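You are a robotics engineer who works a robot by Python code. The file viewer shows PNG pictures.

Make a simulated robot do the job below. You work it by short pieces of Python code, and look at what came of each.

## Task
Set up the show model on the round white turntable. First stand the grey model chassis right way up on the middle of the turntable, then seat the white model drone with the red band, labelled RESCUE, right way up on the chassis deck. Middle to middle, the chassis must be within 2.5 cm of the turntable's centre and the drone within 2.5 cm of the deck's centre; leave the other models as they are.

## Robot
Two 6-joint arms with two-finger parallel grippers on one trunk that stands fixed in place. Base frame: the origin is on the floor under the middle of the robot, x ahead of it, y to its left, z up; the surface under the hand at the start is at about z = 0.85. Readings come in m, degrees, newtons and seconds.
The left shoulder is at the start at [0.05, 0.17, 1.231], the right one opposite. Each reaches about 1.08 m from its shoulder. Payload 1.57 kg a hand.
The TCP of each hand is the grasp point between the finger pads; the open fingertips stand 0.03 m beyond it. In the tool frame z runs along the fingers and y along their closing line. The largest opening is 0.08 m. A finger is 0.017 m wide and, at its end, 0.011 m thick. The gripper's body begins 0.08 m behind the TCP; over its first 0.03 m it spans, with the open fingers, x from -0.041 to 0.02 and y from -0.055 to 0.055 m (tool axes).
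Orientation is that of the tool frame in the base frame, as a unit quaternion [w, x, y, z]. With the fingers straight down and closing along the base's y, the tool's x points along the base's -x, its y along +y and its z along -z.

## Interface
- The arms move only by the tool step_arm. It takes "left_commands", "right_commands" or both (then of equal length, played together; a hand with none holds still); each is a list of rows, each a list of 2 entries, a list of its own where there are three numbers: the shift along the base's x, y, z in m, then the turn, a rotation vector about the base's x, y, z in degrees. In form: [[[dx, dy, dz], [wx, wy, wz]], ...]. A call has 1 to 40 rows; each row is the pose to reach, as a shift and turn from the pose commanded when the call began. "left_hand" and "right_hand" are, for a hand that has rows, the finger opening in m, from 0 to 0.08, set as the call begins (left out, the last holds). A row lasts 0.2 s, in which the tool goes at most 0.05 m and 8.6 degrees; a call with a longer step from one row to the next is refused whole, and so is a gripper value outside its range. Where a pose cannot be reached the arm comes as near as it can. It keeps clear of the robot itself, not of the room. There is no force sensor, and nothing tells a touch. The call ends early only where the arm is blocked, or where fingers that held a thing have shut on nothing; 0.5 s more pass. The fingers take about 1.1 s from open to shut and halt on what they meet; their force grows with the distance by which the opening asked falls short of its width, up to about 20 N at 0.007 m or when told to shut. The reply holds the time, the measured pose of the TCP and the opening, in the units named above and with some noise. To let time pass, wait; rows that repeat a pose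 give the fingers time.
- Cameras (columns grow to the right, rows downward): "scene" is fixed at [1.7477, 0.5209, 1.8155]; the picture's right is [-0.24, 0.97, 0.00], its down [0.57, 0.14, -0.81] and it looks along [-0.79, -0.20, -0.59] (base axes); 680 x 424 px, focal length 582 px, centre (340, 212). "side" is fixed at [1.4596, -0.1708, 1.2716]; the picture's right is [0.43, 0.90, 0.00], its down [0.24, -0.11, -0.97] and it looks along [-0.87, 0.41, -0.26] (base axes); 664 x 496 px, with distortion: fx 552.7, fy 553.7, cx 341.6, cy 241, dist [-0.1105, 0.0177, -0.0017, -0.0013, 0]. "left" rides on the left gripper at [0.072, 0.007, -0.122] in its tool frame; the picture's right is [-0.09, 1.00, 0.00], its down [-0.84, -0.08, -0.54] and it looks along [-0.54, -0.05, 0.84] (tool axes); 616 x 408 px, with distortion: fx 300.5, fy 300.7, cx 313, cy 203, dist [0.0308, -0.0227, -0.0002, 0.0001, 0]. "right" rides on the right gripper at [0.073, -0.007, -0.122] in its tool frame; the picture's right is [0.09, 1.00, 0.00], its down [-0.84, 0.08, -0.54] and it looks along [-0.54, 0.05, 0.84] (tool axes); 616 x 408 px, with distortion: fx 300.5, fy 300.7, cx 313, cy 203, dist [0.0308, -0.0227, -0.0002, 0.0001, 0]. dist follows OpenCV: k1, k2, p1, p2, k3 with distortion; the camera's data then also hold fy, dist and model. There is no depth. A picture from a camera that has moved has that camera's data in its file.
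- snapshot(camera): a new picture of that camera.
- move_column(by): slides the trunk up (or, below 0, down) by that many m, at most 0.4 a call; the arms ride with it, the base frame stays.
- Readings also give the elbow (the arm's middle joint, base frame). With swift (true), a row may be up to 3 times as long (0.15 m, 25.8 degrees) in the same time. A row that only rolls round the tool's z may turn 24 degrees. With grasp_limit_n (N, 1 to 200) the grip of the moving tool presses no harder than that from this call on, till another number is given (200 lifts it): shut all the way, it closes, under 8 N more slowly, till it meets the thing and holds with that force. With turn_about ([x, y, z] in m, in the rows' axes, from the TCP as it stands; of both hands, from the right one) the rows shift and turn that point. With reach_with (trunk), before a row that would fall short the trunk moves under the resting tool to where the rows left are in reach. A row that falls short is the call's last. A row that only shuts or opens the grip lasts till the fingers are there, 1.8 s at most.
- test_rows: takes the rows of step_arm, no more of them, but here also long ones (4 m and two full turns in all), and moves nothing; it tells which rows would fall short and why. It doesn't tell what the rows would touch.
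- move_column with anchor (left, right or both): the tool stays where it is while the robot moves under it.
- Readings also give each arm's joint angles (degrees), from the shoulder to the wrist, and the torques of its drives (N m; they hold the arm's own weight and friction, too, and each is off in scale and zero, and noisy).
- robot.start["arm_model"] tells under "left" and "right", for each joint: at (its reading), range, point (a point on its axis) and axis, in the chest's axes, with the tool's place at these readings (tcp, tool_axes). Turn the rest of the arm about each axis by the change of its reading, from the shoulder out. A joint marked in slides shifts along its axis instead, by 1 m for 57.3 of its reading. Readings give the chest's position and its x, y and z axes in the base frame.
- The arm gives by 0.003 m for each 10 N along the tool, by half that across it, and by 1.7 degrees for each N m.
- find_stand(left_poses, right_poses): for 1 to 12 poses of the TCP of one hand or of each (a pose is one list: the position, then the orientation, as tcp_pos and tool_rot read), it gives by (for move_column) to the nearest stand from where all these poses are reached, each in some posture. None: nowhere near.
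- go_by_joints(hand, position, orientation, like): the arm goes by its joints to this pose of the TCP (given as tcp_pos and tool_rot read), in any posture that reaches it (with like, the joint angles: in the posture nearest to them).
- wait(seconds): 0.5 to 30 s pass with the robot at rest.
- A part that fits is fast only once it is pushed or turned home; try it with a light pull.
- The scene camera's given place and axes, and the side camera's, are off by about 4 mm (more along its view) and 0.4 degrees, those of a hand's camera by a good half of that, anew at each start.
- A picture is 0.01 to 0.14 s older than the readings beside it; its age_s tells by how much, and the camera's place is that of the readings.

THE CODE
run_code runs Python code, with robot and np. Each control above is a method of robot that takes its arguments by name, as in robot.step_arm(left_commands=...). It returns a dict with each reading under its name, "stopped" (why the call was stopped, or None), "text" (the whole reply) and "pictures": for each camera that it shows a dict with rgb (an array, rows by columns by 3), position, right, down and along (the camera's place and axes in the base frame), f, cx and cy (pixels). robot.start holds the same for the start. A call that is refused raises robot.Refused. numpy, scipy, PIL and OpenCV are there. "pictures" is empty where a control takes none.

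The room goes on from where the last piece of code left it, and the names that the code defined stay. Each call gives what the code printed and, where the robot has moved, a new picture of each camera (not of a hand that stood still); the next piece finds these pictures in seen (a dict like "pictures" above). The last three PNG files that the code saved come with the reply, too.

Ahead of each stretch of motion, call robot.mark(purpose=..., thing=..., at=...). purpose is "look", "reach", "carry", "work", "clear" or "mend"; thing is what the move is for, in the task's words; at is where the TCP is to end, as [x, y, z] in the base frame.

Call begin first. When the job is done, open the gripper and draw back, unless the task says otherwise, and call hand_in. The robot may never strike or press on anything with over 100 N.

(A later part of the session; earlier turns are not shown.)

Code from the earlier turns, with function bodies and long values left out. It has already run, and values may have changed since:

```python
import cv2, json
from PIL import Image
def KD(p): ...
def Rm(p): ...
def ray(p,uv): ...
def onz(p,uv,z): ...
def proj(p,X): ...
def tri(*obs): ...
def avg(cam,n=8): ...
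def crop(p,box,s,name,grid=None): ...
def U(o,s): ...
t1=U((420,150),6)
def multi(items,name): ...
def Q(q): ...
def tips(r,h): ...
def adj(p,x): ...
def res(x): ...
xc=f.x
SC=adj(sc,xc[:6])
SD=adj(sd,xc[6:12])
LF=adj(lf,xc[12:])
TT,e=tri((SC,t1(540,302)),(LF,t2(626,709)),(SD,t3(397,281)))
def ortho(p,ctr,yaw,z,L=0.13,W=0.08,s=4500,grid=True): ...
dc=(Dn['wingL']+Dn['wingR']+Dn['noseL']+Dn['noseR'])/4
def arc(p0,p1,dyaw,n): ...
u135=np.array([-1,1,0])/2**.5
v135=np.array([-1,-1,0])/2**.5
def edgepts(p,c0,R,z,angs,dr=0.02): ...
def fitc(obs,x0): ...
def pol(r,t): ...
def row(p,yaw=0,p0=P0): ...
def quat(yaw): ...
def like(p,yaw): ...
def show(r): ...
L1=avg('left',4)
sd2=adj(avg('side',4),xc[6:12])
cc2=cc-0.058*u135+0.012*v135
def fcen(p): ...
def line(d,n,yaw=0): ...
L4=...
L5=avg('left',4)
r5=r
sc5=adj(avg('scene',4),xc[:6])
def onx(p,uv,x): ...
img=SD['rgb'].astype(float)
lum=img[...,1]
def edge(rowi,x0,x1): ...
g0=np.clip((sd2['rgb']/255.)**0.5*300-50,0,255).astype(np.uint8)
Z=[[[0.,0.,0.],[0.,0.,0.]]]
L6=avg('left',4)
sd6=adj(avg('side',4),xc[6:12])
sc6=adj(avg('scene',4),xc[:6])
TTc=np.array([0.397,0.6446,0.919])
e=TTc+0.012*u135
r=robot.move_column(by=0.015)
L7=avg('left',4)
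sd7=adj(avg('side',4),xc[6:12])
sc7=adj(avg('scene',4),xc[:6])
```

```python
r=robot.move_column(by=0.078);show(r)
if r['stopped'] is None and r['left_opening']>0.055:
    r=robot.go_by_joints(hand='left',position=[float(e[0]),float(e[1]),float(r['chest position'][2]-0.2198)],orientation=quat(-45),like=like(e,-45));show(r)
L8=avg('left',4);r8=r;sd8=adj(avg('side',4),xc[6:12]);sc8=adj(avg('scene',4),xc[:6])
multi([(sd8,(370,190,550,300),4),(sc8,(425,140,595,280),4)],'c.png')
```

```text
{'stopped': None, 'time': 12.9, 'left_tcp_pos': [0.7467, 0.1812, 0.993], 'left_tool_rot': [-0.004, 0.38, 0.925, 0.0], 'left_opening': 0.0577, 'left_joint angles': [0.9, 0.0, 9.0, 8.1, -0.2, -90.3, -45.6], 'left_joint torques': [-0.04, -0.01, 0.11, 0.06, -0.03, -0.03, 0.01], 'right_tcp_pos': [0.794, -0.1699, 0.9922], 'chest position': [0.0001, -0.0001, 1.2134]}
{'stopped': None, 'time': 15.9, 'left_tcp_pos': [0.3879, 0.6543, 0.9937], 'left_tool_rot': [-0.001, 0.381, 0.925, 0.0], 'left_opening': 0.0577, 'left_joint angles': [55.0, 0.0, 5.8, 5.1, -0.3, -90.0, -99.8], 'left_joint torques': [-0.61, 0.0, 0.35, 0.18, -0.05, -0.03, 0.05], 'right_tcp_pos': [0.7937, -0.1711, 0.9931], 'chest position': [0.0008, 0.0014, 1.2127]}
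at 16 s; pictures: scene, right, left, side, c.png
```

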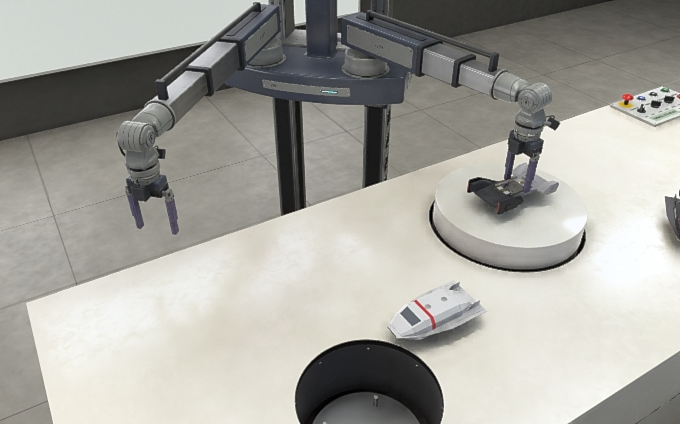

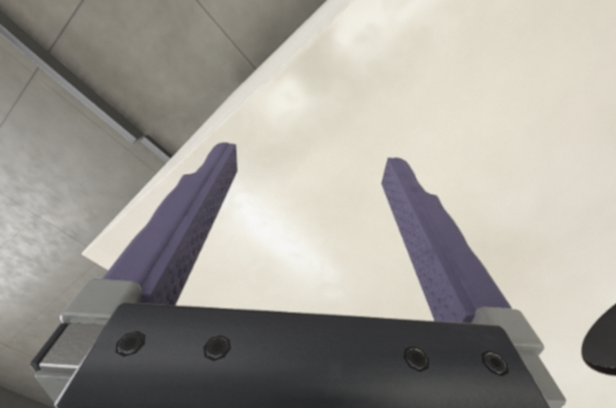

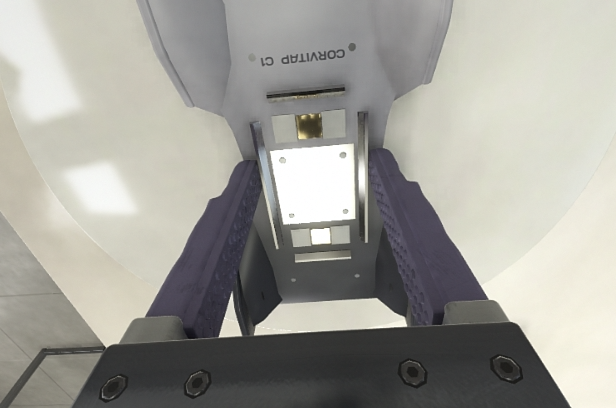

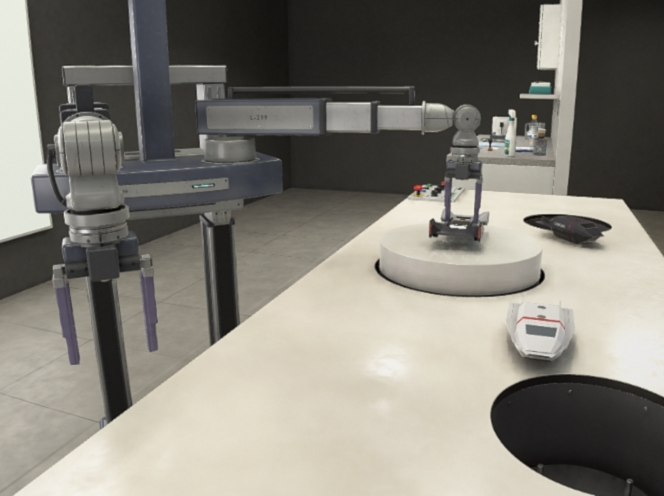

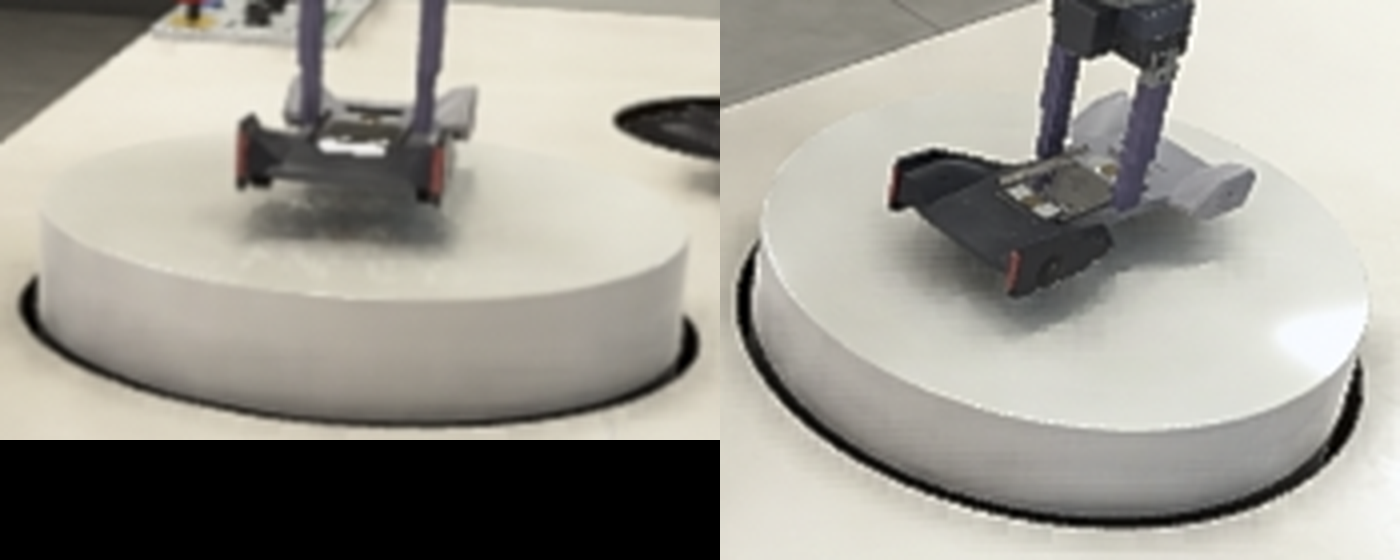

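```python
def gradpts(p,c0,R,z,angs,dr=0.012,th=0.02):
    g=cv2.GaussianBlur(p['rgb'].astype(np.float32).mean(2),(0,0),0.7);out=[]
    for t in np.radians(angs):
        rs=np.linspace(R+dr,R-dr,120);X=np.stack([c0[0]+rs*np.cos(t),c0[1]+rs*np.sin(t),np.full(120,z)],1);uv=proj(p,X).astype(np.float32)
        if (uv<2).any() or (uv[:,0]>g.shape[1]-3).any() or (uv[:,1]>g.shape[0]-3).any():continue
        v=cv2.remap(g,uv[None,:,0],uv[None,:,1],cv2.INTER_CUBIC)[0]
        if v.min()<125:continue
        dv=np.abs(np.gradient(cv2.GaussianBlur(v[None],(0,0),6)[0]));i=np.argmax(dv)
        if dv[i]>th and 10<i<110:out.append(uv[i])
    return out
print([np.linalg.norm(onz(SC,t1(*q),0.919)[:2]-TTc[:2]) for q in[(640,587),(92,280),(1002,380),(420,76)]])
obs=[(SC,uv) for uv in gradpts(SC,TTc,0.197,.919,range(0,360,4),th=0.1)]+[(SD,uv) for uv in gradpts(SD,TTc,0.197,.919,range(0,360,4),0.02,th=0.1)]+[(LF,uv) for uv in gradpts(LF,TTc,0.197,.919,range(100,260,4),0.008,th=0.1)]
print(fitc(obs,[TT[0],TT[1],.919,.197]))
o8=[(L8,uv) for uv in gradpts(L8,TTc,0.197,.919,list(range(-160,-85,3))+list(range(-5,50,3)),0.008,th=0.15)]
print(fitc(obs+o8,[TT[0],TT[1],.919,.197]))
k=U((150,40),4)
pc=np.mean([onz(L8,k(*q),L8['position'][2]-0.153) for q in[(530,481),(771,460),(566,702),(781,685)]],0);print(pc,pc-TTc)
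wc=np.array([1.05,0.40]);
obs=[(p,uv) for p in(SC,SD,L1,L4) for uv in edgepts(p,wc,0.145,.85,range(0,360,5),0.025)]
print(fitc(obs,[wc[0],wc[1],.85,.145]))
```

```text
[np.float64(0.1987633263338749), np.float64(0.19815097619066113), np.float64(0.19471240840047016), np.float64(0.19337254103398716)]
(array([0.3968, 0.6444, 0.9169, 0.1967]), np.float64(0.004347835407820059), 180)
(array([0.3978, 0.6438, 0.9175, 0.1972]), np.float64(0.004449130618405913), 211)
[0.397  0.6435 0.9624] [-0.     -0.0011  0.0434]
(array([1.0469, 0.3988, 0.8486, 0.1446]), np.float64(0.03581557310014177), 91)
at 16 s; pictures: none, as the robot has not moved
```

```python
r=robot.move_column(by=-0.0238);show(r)
L9=avg('left',4);r9=r;sd9=adj(avg('side',4),xc[6:12]);sc9=adj(avg('scene',4),xc[:6])
multi([(sd9,(415,200,505,270),7),(sc9,(460,160,570,235),7)],'c.png')
crop(L9,(150,40,480,260),4,'a.png')
```

```text
{'stopped': None, 'time': 16.8, 'left_tcp_pos': [0.3875, 0.655, 0.9693], 'left_tool_rot': [-0.001, 0.38, 0.925, 0.001], 'left_opening': 0.0578, 'left_joint angles': [55.0, 0.0, 5.8, 5.1, -0.2, -90.0, -99.7], 'left_joint torques': [-0.47, 0.0, -0.1, -0.16, -0.05, 0.03, 0.03], 'right_tcp_pos': [0.793, -0.1698, 0.9708], 'chest position': [0.0003, 0.0014, 1.1907]}
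at 17 s; pictures: scene, right, left, side, c.png, a.png
```

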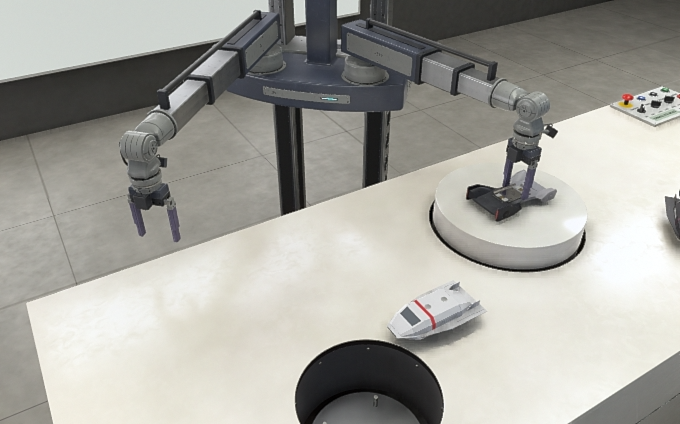

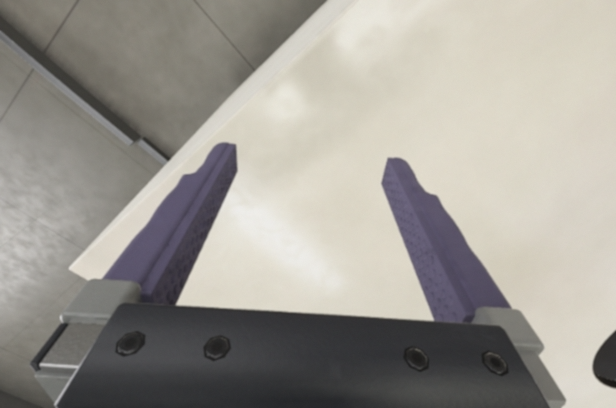

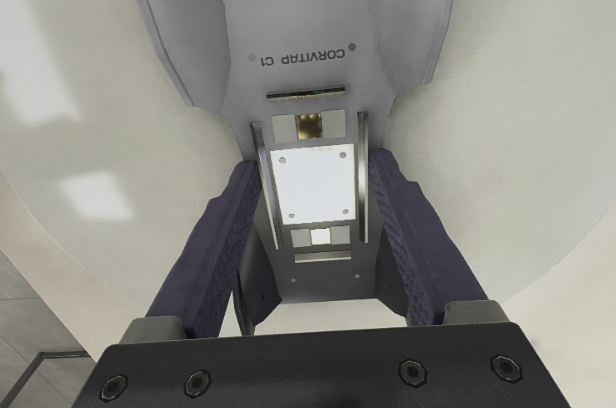

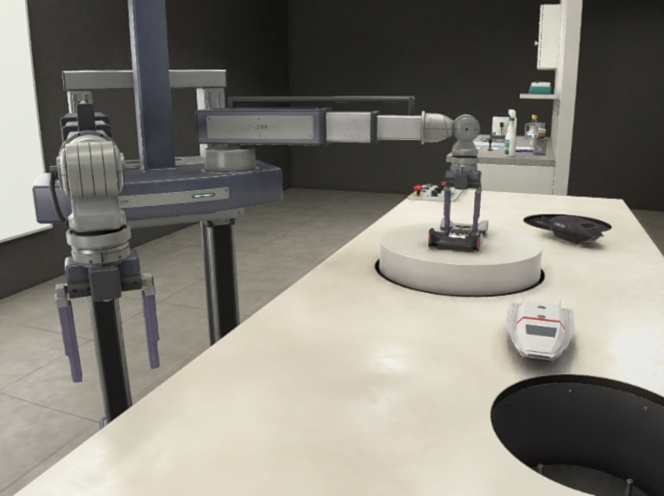

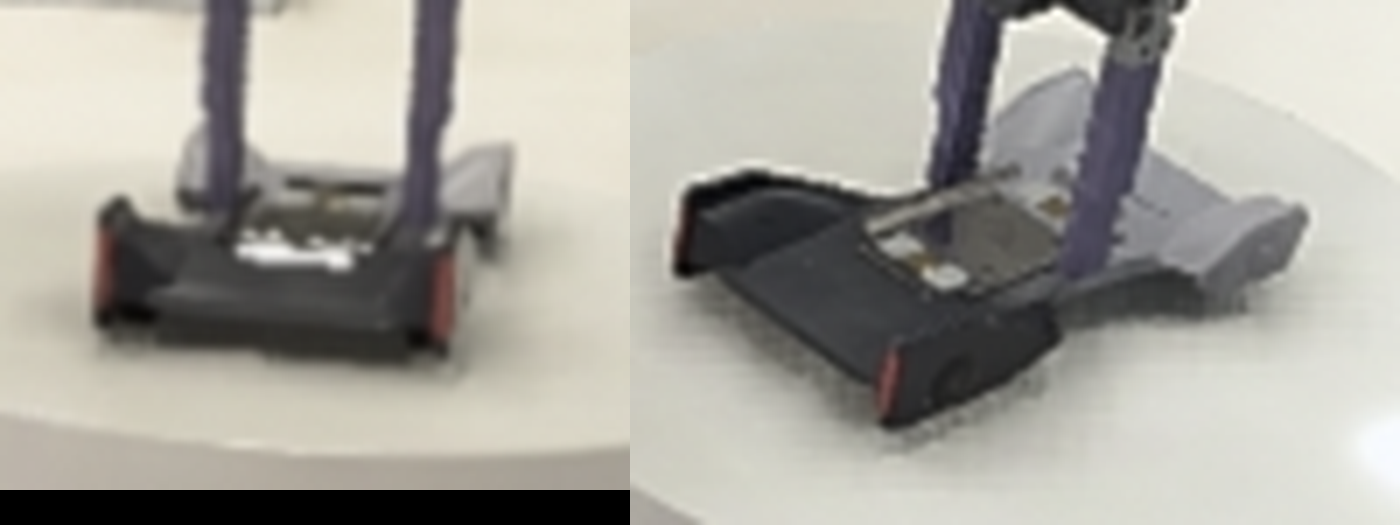

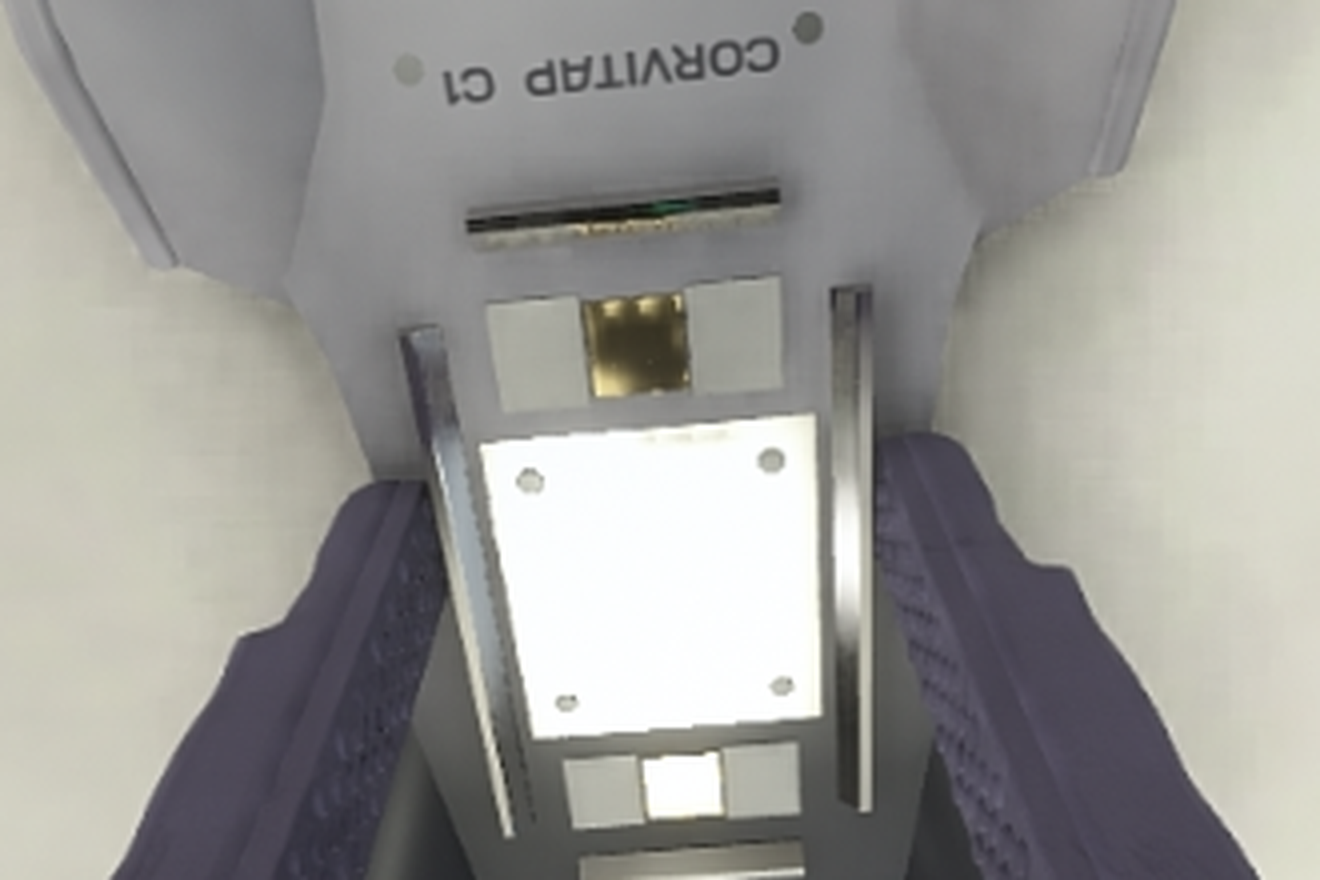

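```python
robot.mark(purpose='clear',thing='grey model chassis',at=[0.388,0.654,1.008])
r=robot.step_arm(left_commands=Z,left_hand=0.08);show(r)
L10=avg('left',4)
r=robot.move_column(by=0.038);show(r)
L11=avg('left',6);r11=r;sd11=adj(avg('side',6),xc[6:12]);sc11=adj(avg('scene',6),xc[:6])
Image.fromarray(np.vstack([ortho(L10,TTc,135,0.9395),ortho(L11,TTc,135,0.9395)])).save('a.png')
Image.fromarray(np.vstack([ortho(sc11,dc,135,0.9135),ortho(sd11,dc,135,0.9135)])).save('b.png')
```

```text
{'stopped': None, 'time': 17.6, 'left_tcp_pos': [0.3872, 0.6545, 0.9694], 'left_tool_rot': [-0.002, 0.384, 0.923, 0.0], 'left_opening': 0.0797, 'left_joint angles': [55.0, 0.0, 5.8, 5.0, -0.2, -90.0, -100.2], 'left_joint torques': [0.04, 0.0, 0.22, 0.1, -0.01, -0.04, 0.01], 'right_tcp_pos': [0.793, -0.17, 0.9709], 'chest position': [0.0003, 0.0013, 1.1908]}
{'stopped': None, 'time': 18.7, 'left_tcp_pos': [0.3884, 0.6542, 1.0068], 'left_tool_rot': [-0.002, 0.384, 0.923, 0.0], 'left_opening': 0.0797, 'left_joint angles': [55.0, 0.0, 5.8, 5.1, -0.2, -90.0, -100.2], 'left_joint torques': [-0.22, 0.01, 0.25, 0.0, -0.04, 0.0, 0.01], 'right_tcp_pos': [0.7944, -0.1702, 1.007], 'chest position': [0.0004, 0.0012, 1.2283]}
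at 19 s; pictures: scene, right, left, side, a.png, b.png
```

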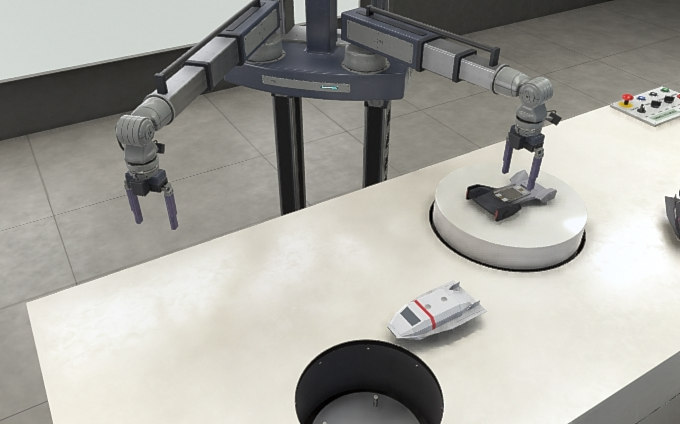

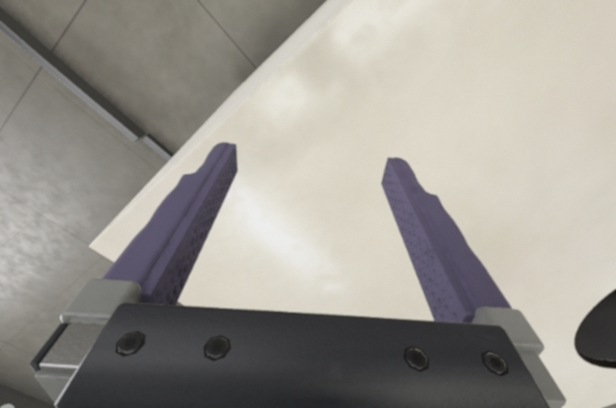

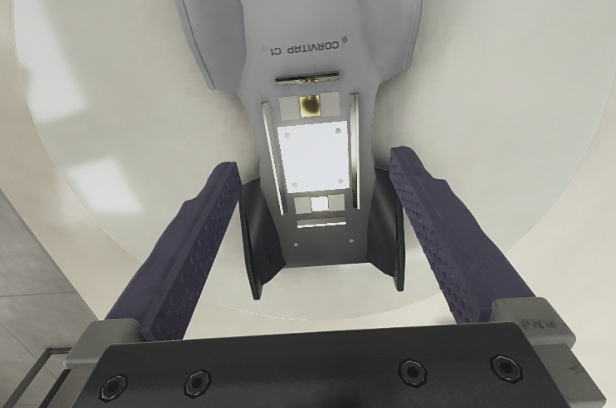

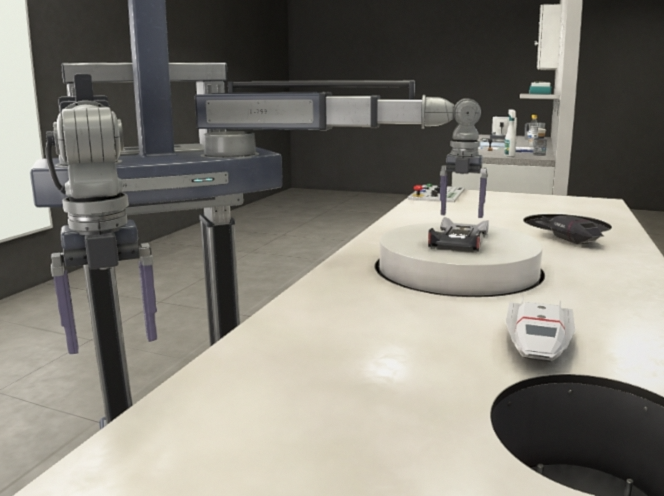

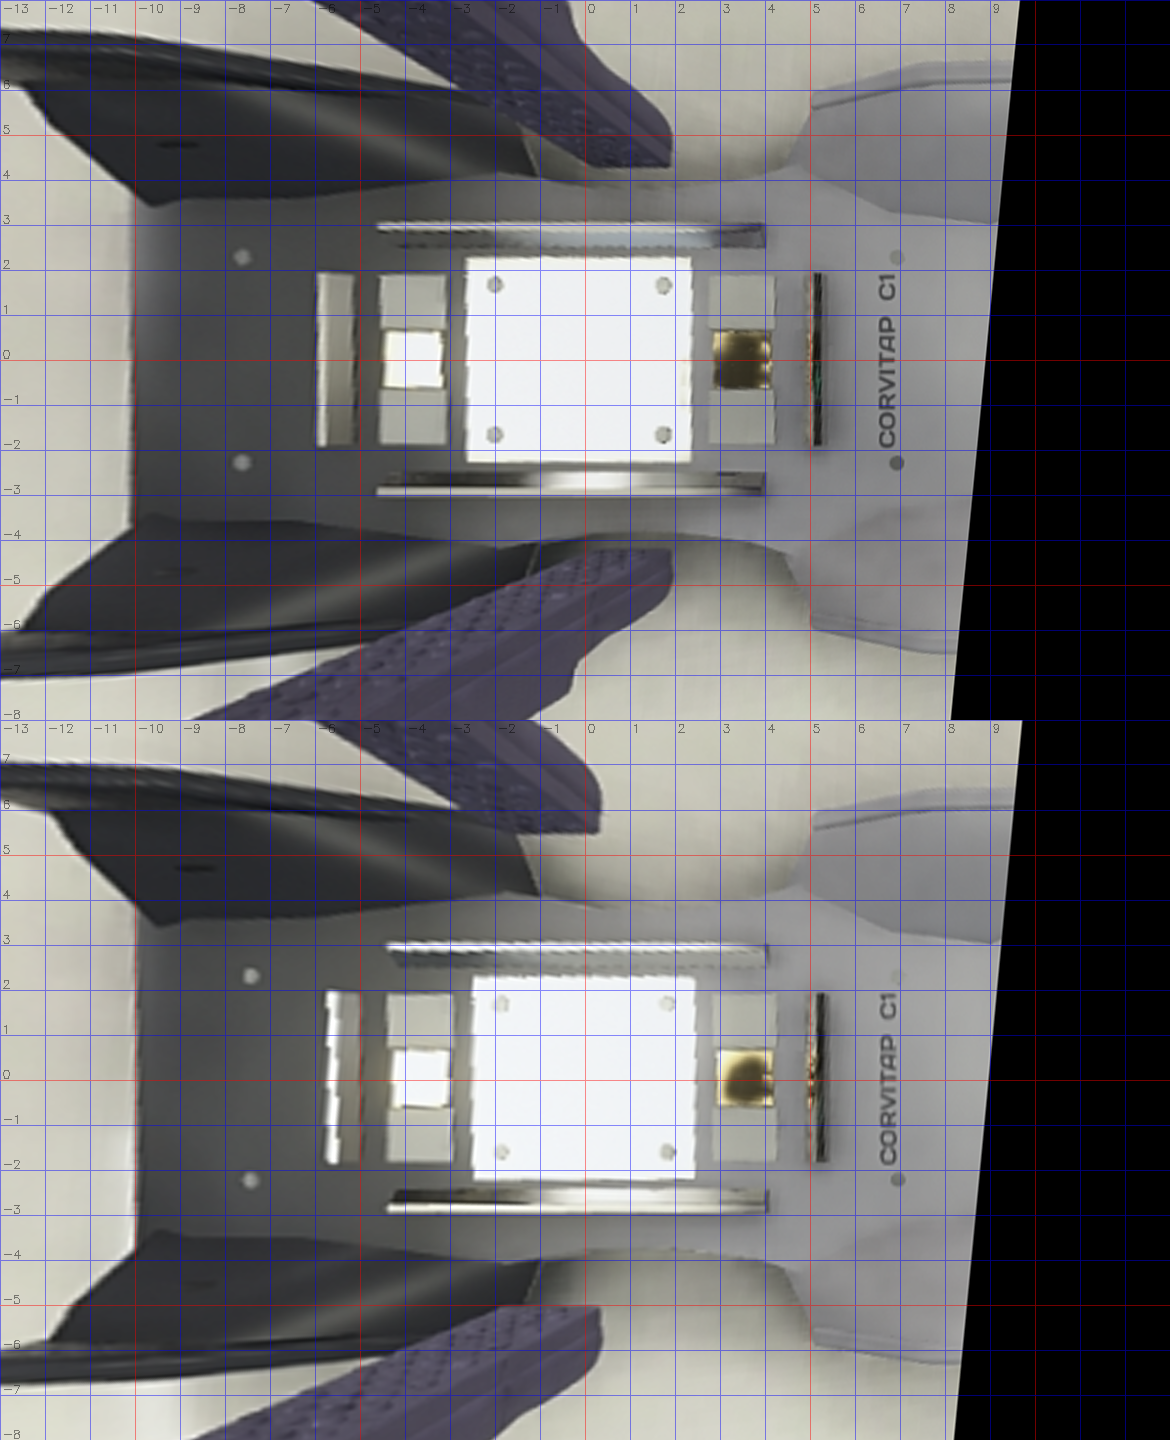

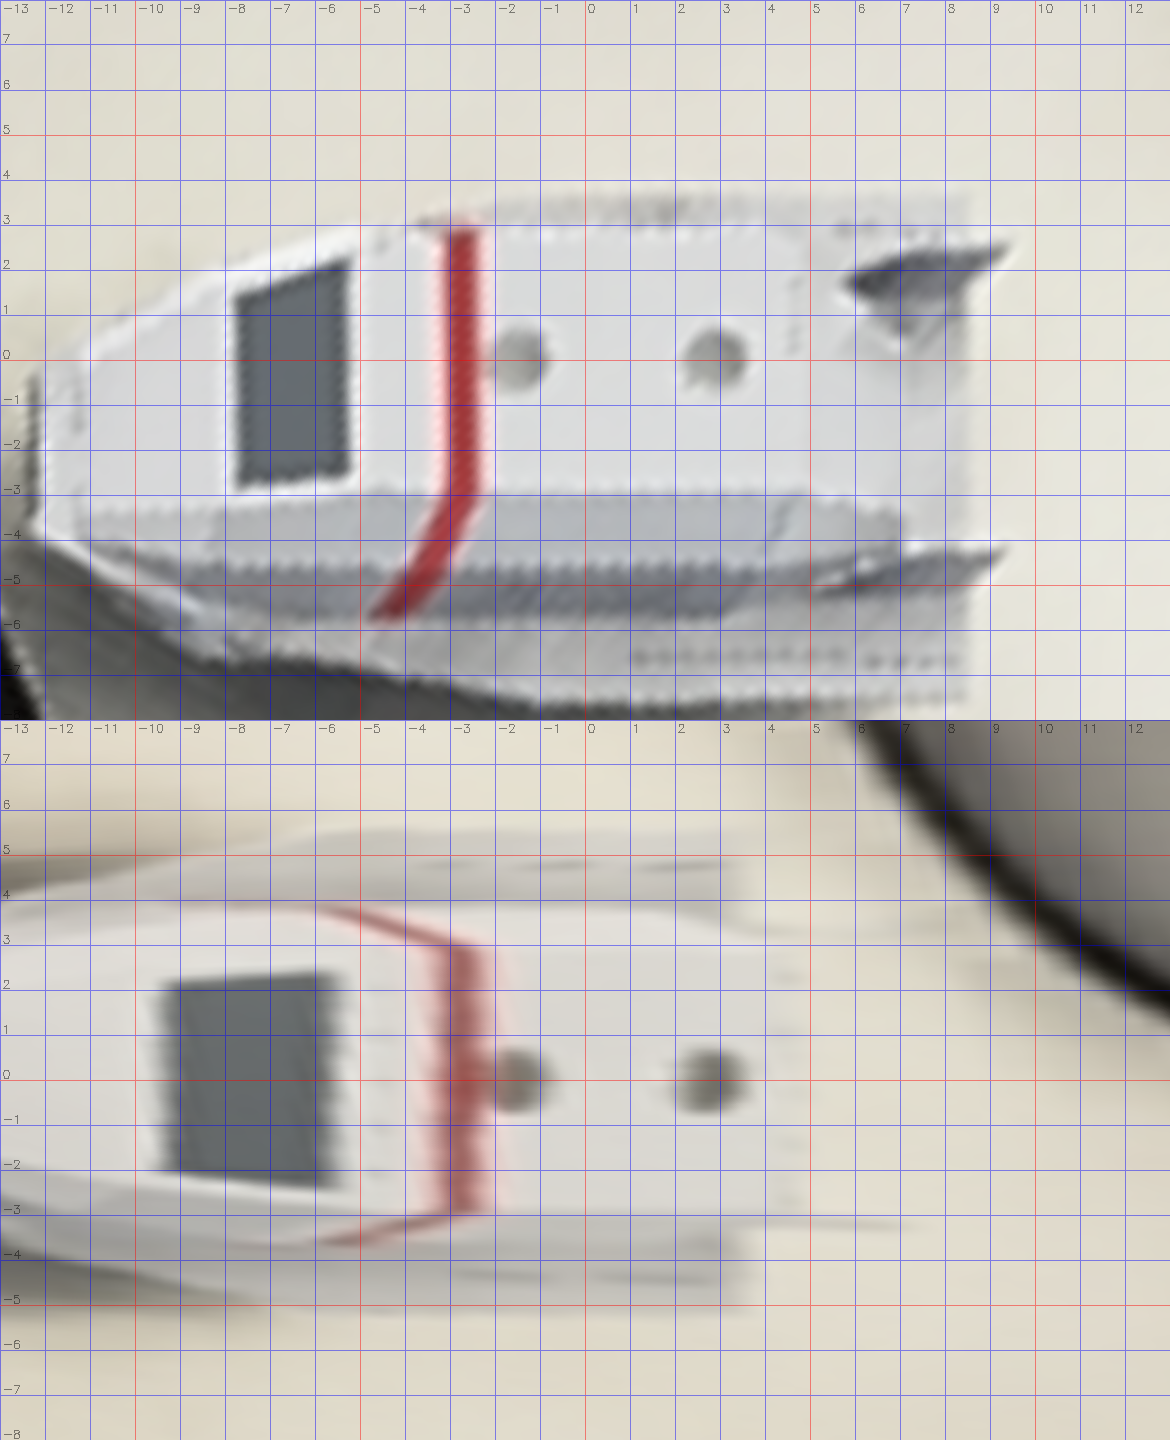

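```python
G2=dc+0.002*u135+0.0008*v135
robot.mark(purpose='reach',thing='white model drone with the red band',at=[float(G2[0]),float(G2[1]),0.920])
r=robot.go_by_joints(hand='left',position=[float(G2[0]),float(G2[1]),float(r['chest position'][2]-0.2198)],orientation=quat(-45.1),like=like(G2,-45.1));show(r)
L12=avg('left',6);r12=r
crop(L12,(180,0,450,240),4,'a.png')
f_=fcen(L12)-dc;print(f_@u135,f_@v135)
Image.fromarray(np.vstack([ortho(L12,dc,135,0.9135),ortho(L12,dc,135,0.9015)])).save('b.png')
```

```text
{'stopped': None, 'time': 20.9, 'left_tcp_pos': [0.8254, 0.4951, 1.0075], 'left_tool_rot': [-0.003, 0.384, 0.923, 0.001], 'left_opening': 0.0797, 'left_joint angles': [22.6, 0.0, 13.0, 12.3, -0.2, -90.2, -67.8], 'left_joint torques': [0.3, 0.01, -0.07, -0.31, 0.06, 0.08, -0.04], 'right_tcp_pos': [0.7947, -0.1704, 1.007], 'chest position': [0.0001, 0.001, 1.2291]}
0.000254708432793679 0.001163725122447891
at 21 s; pictures: scene, left, side, a.png, b.png
```

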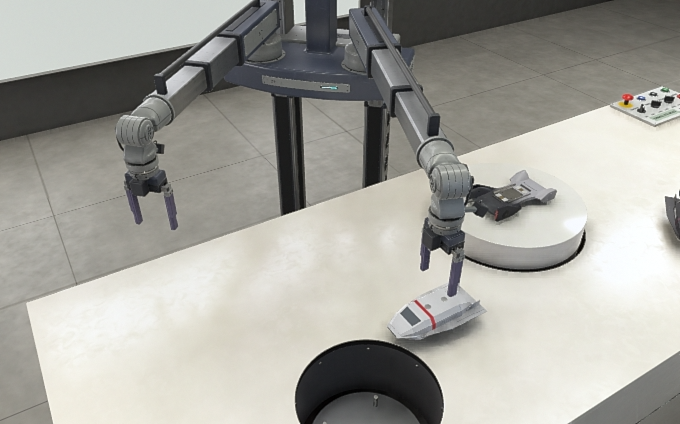

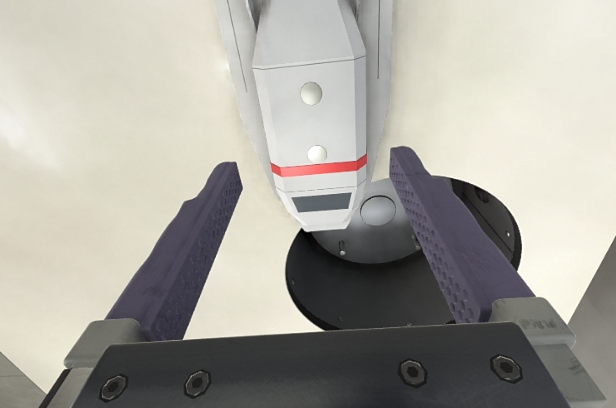

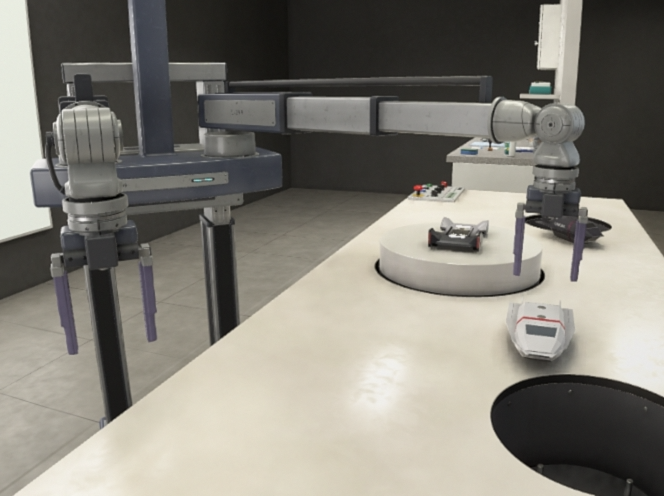

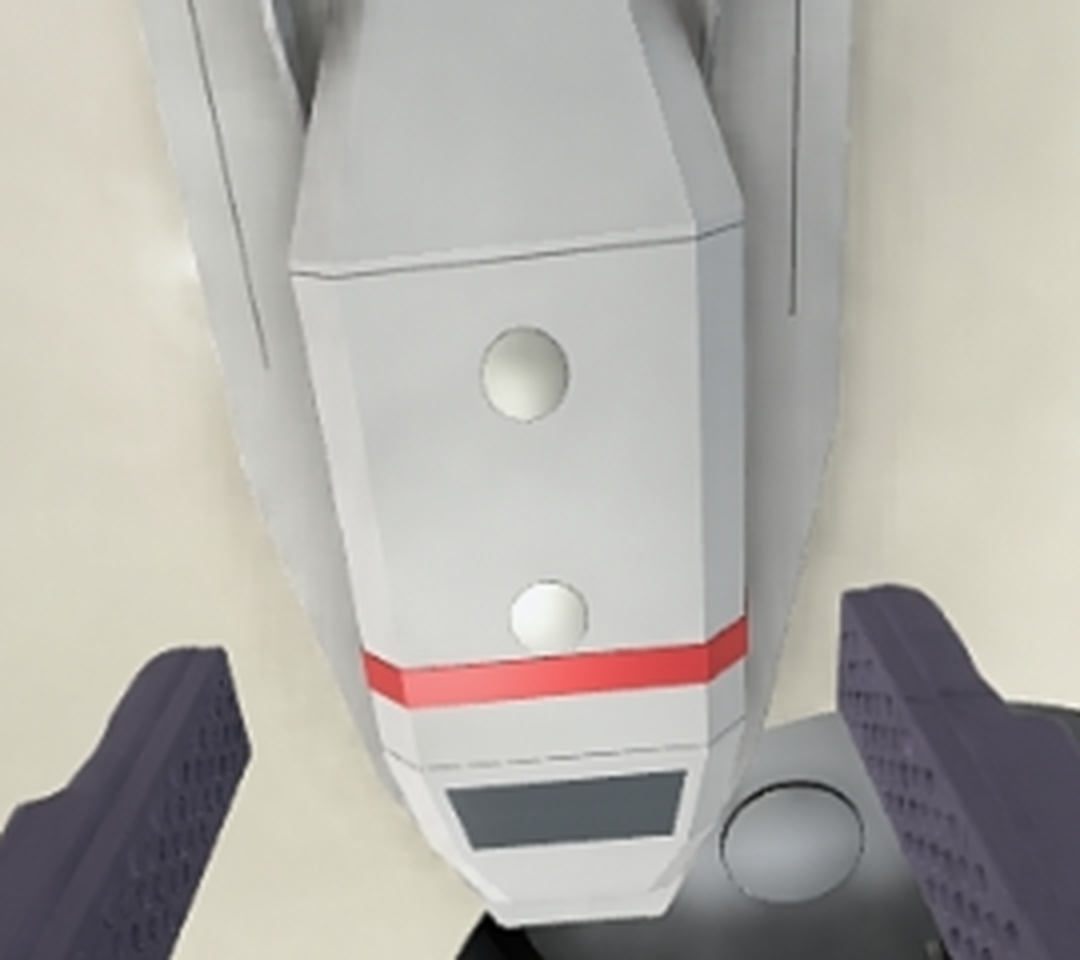

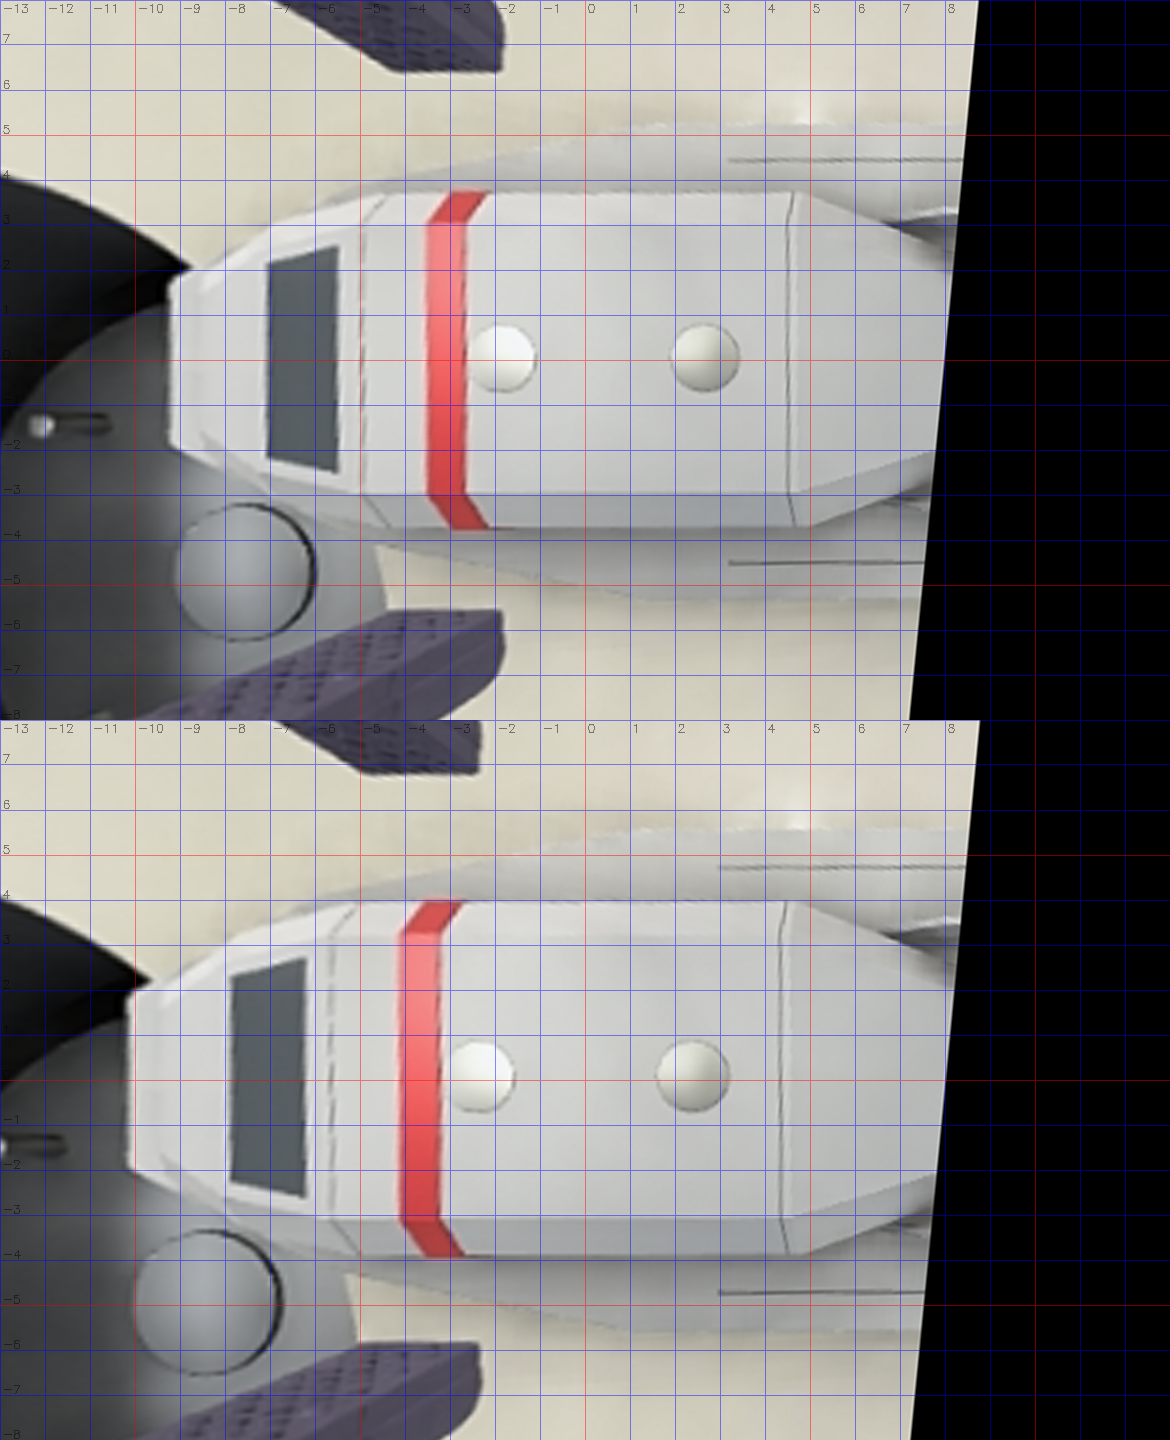

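```python
r=robot.move_column(by=-0.058);show(r)
L13=avg('left',6);r13=r;sd13=adj(avg('side',6),xc[6:12])
f_=fcen(L13)-dc;print(f_@u135,f_@v135,L13['position'],L12['position'])
Image.fromarray(np.vstack([ortho(L13,dc,135,0.9015,L=0.07,W=0.05,s=8000),ortho(L13,dc,135,L13['position'][2]-0.152,L=0.07,W=0.05,s=8000)])).save('b.png')
crop(sd13,(495,270,595,370),10,'c.png')
```

```text
{'stopped': None, 'time': 22.0, 'left_tcp_pos': [0.826, 0.495, 0.9465], 'left_tool_rot': [-0.002, 0.384, 0.923, 0.0], 'left_opening': 0.0797, 'left_joint angles': [22.7, 0.0, 13.0, 12.3, -0.2, -90.1, -67.9], 'left_joint torques': [0.32, 0.01, -0.22, -0.04, -0.04, -0.03, 0.0], 'right_tcp_pos': [0.7949, -0.1699, 0.948], 'chest position': [0.002, 0.0011, 1.1698]}
0.0011905333974802693 -0.0005231601154118312 [0.7808 0.552  1.0694] [0.7806 0.55   1.1294]
at 22 s; pictures: scene, right, left, side, b.png, c.png
```

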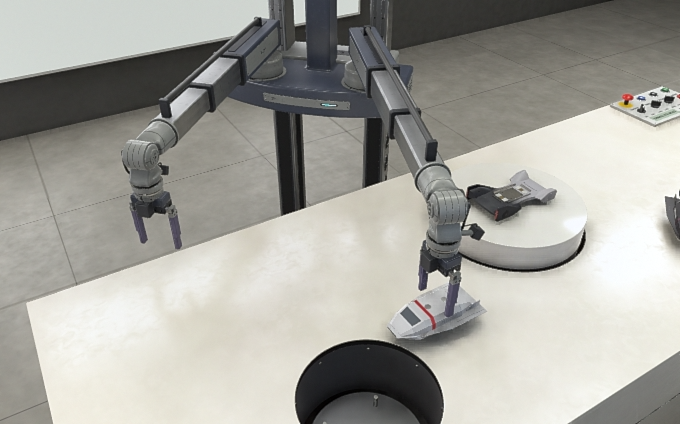

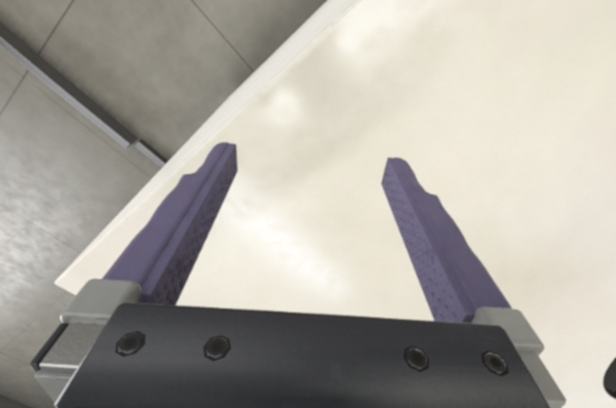

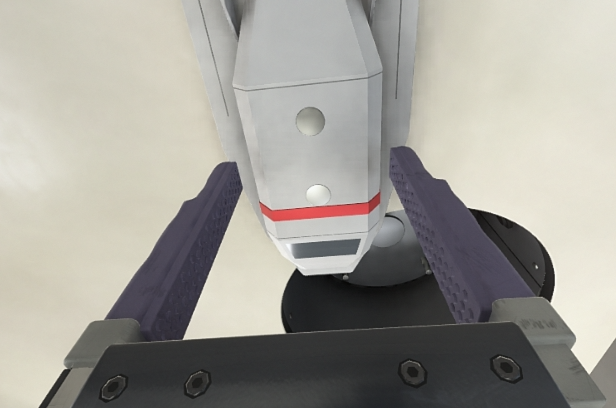

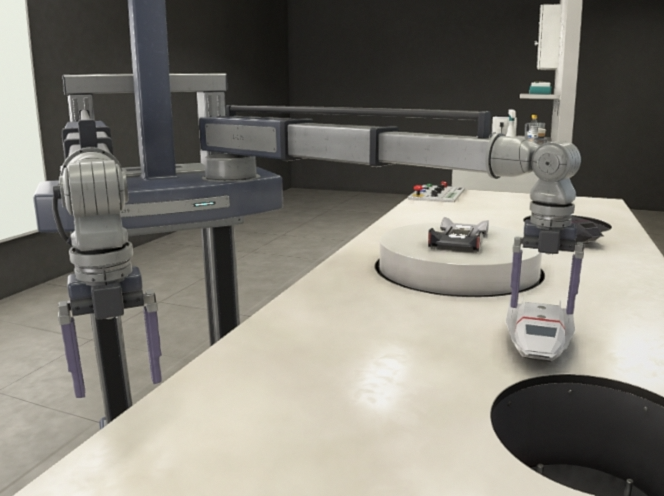

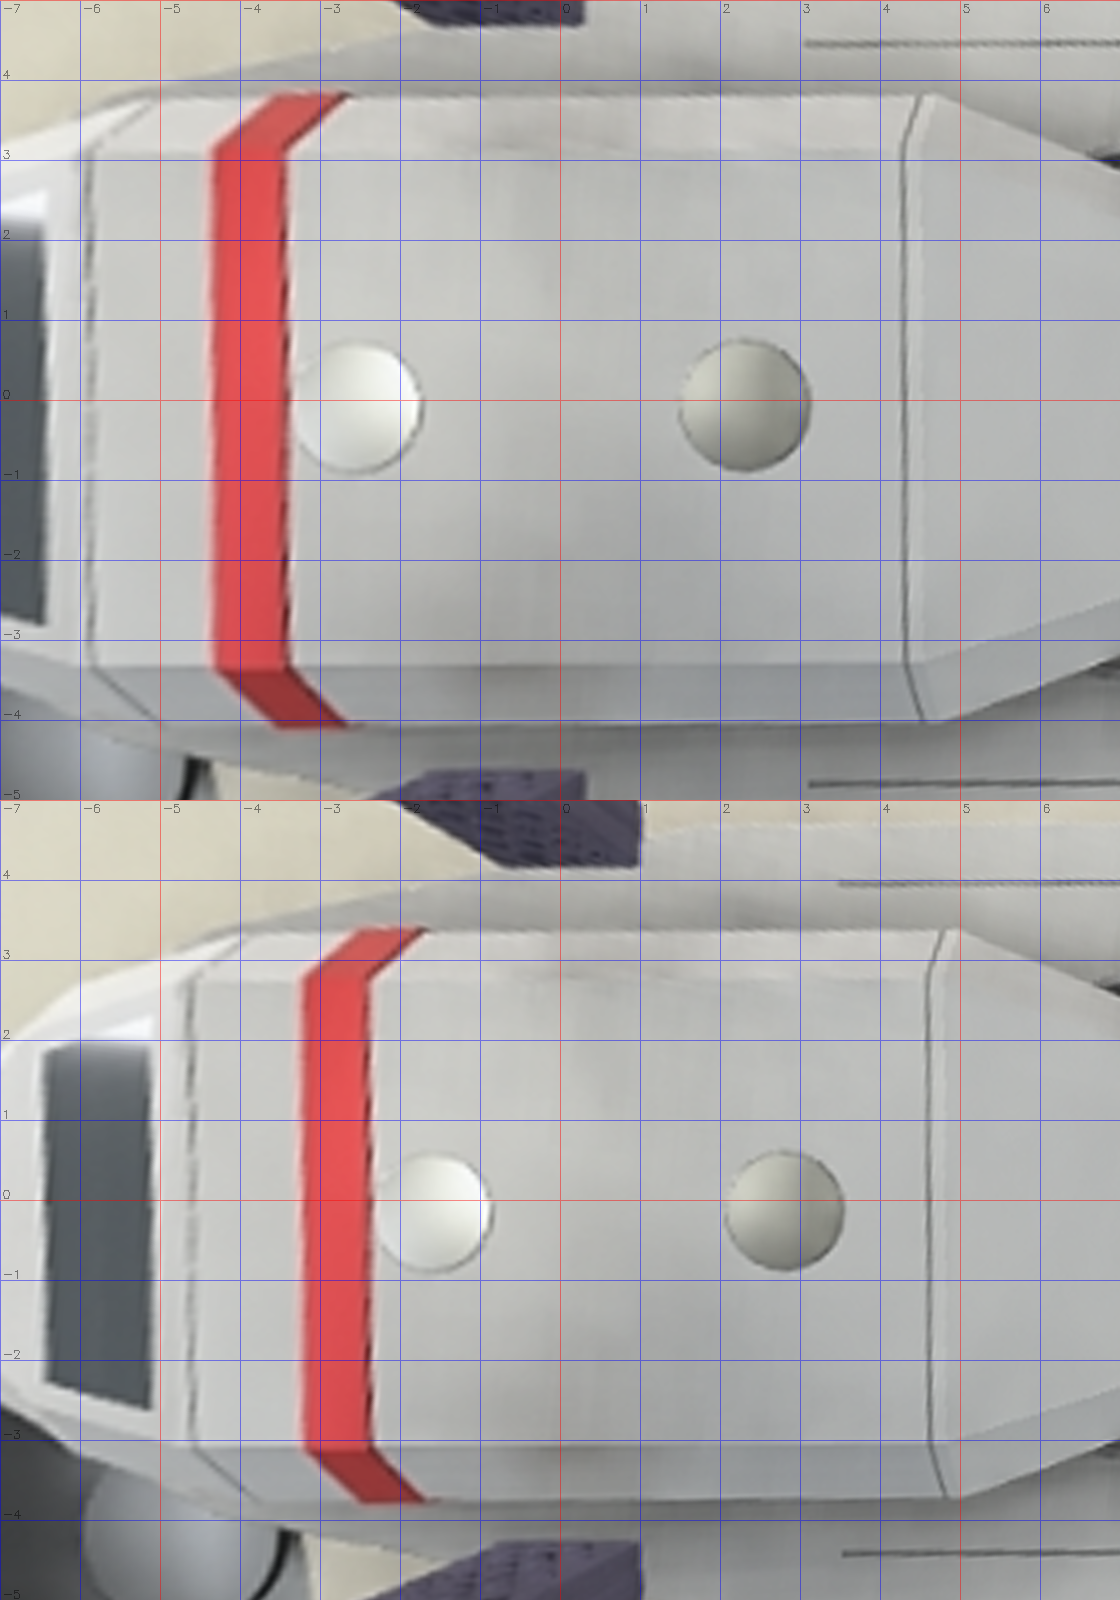

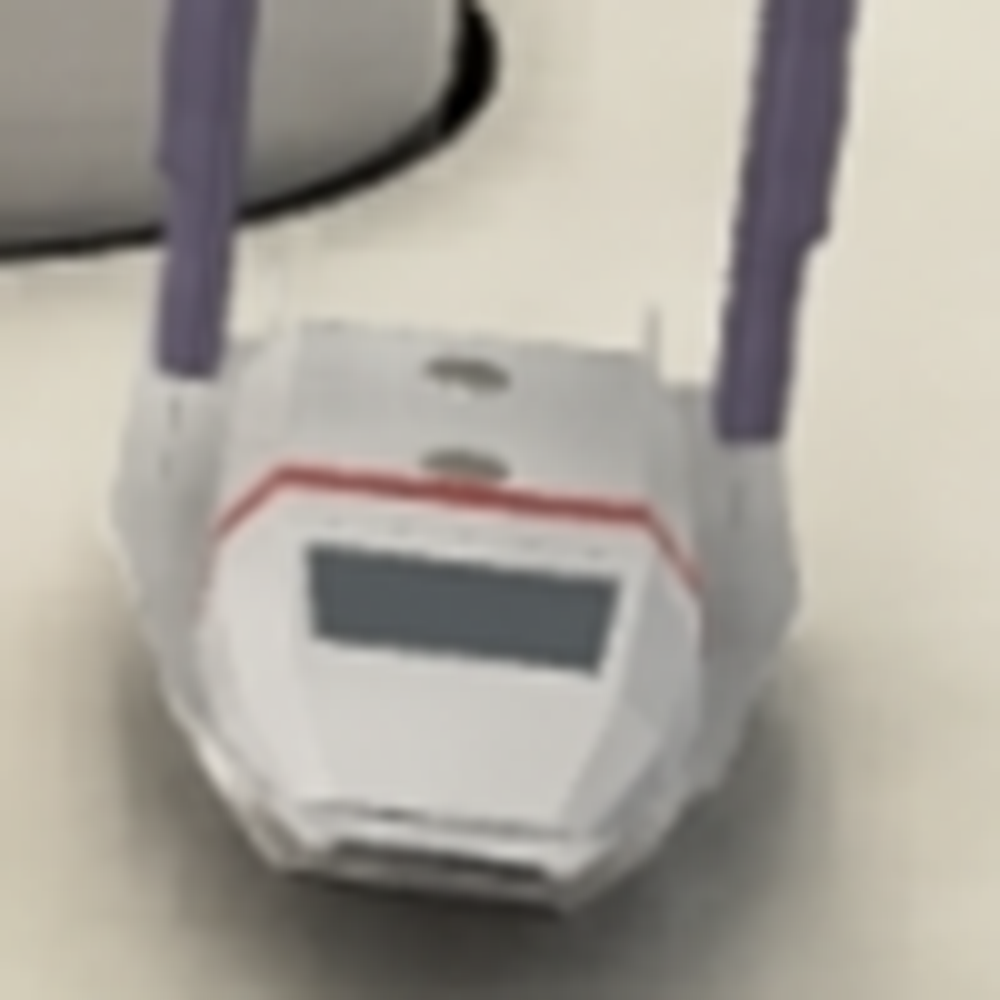

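```python
r=robot.move_column(by=-0.0265);show(r)
L14=avg('left',6);r14=r;sd14=adj(avg('side',6),xc[6:12]);sc14=adj(avg('scene',6),xc[:6])
Image.fromarray(ortho(L14,dc,135,0.9015,L=0.07,W=0.05,s=8000)).save('b.png')
multi([(sd14,(495,270,595,370),6),(sc14,(380,260,500,350),6)],'c.png')
```

```text
{'stopped': None, 'time': 23.0, 'left_tcp_pos': [0.8268, 0.4937, 0.9224], 'left_tool_rot': [-0.002, 0.384, 0.923, 0.0], 'left_opening': 0.0798, 'left_joint angles': [22.7, 0.0, 13.0, 12.3, -0.2, -90.1, -67.9], 'left_joint torques': [0.04, 0.01, -0.3, -0.33, -0.03, -0.04, 0.01], 'right_tcp_pos': [0.7938, -0.1699, 0.9231], 'chest position': [0.0012, 0.0007, 1.1435]}
at 23 s; pictures: scene, right, left, side, b.png, c.png
```

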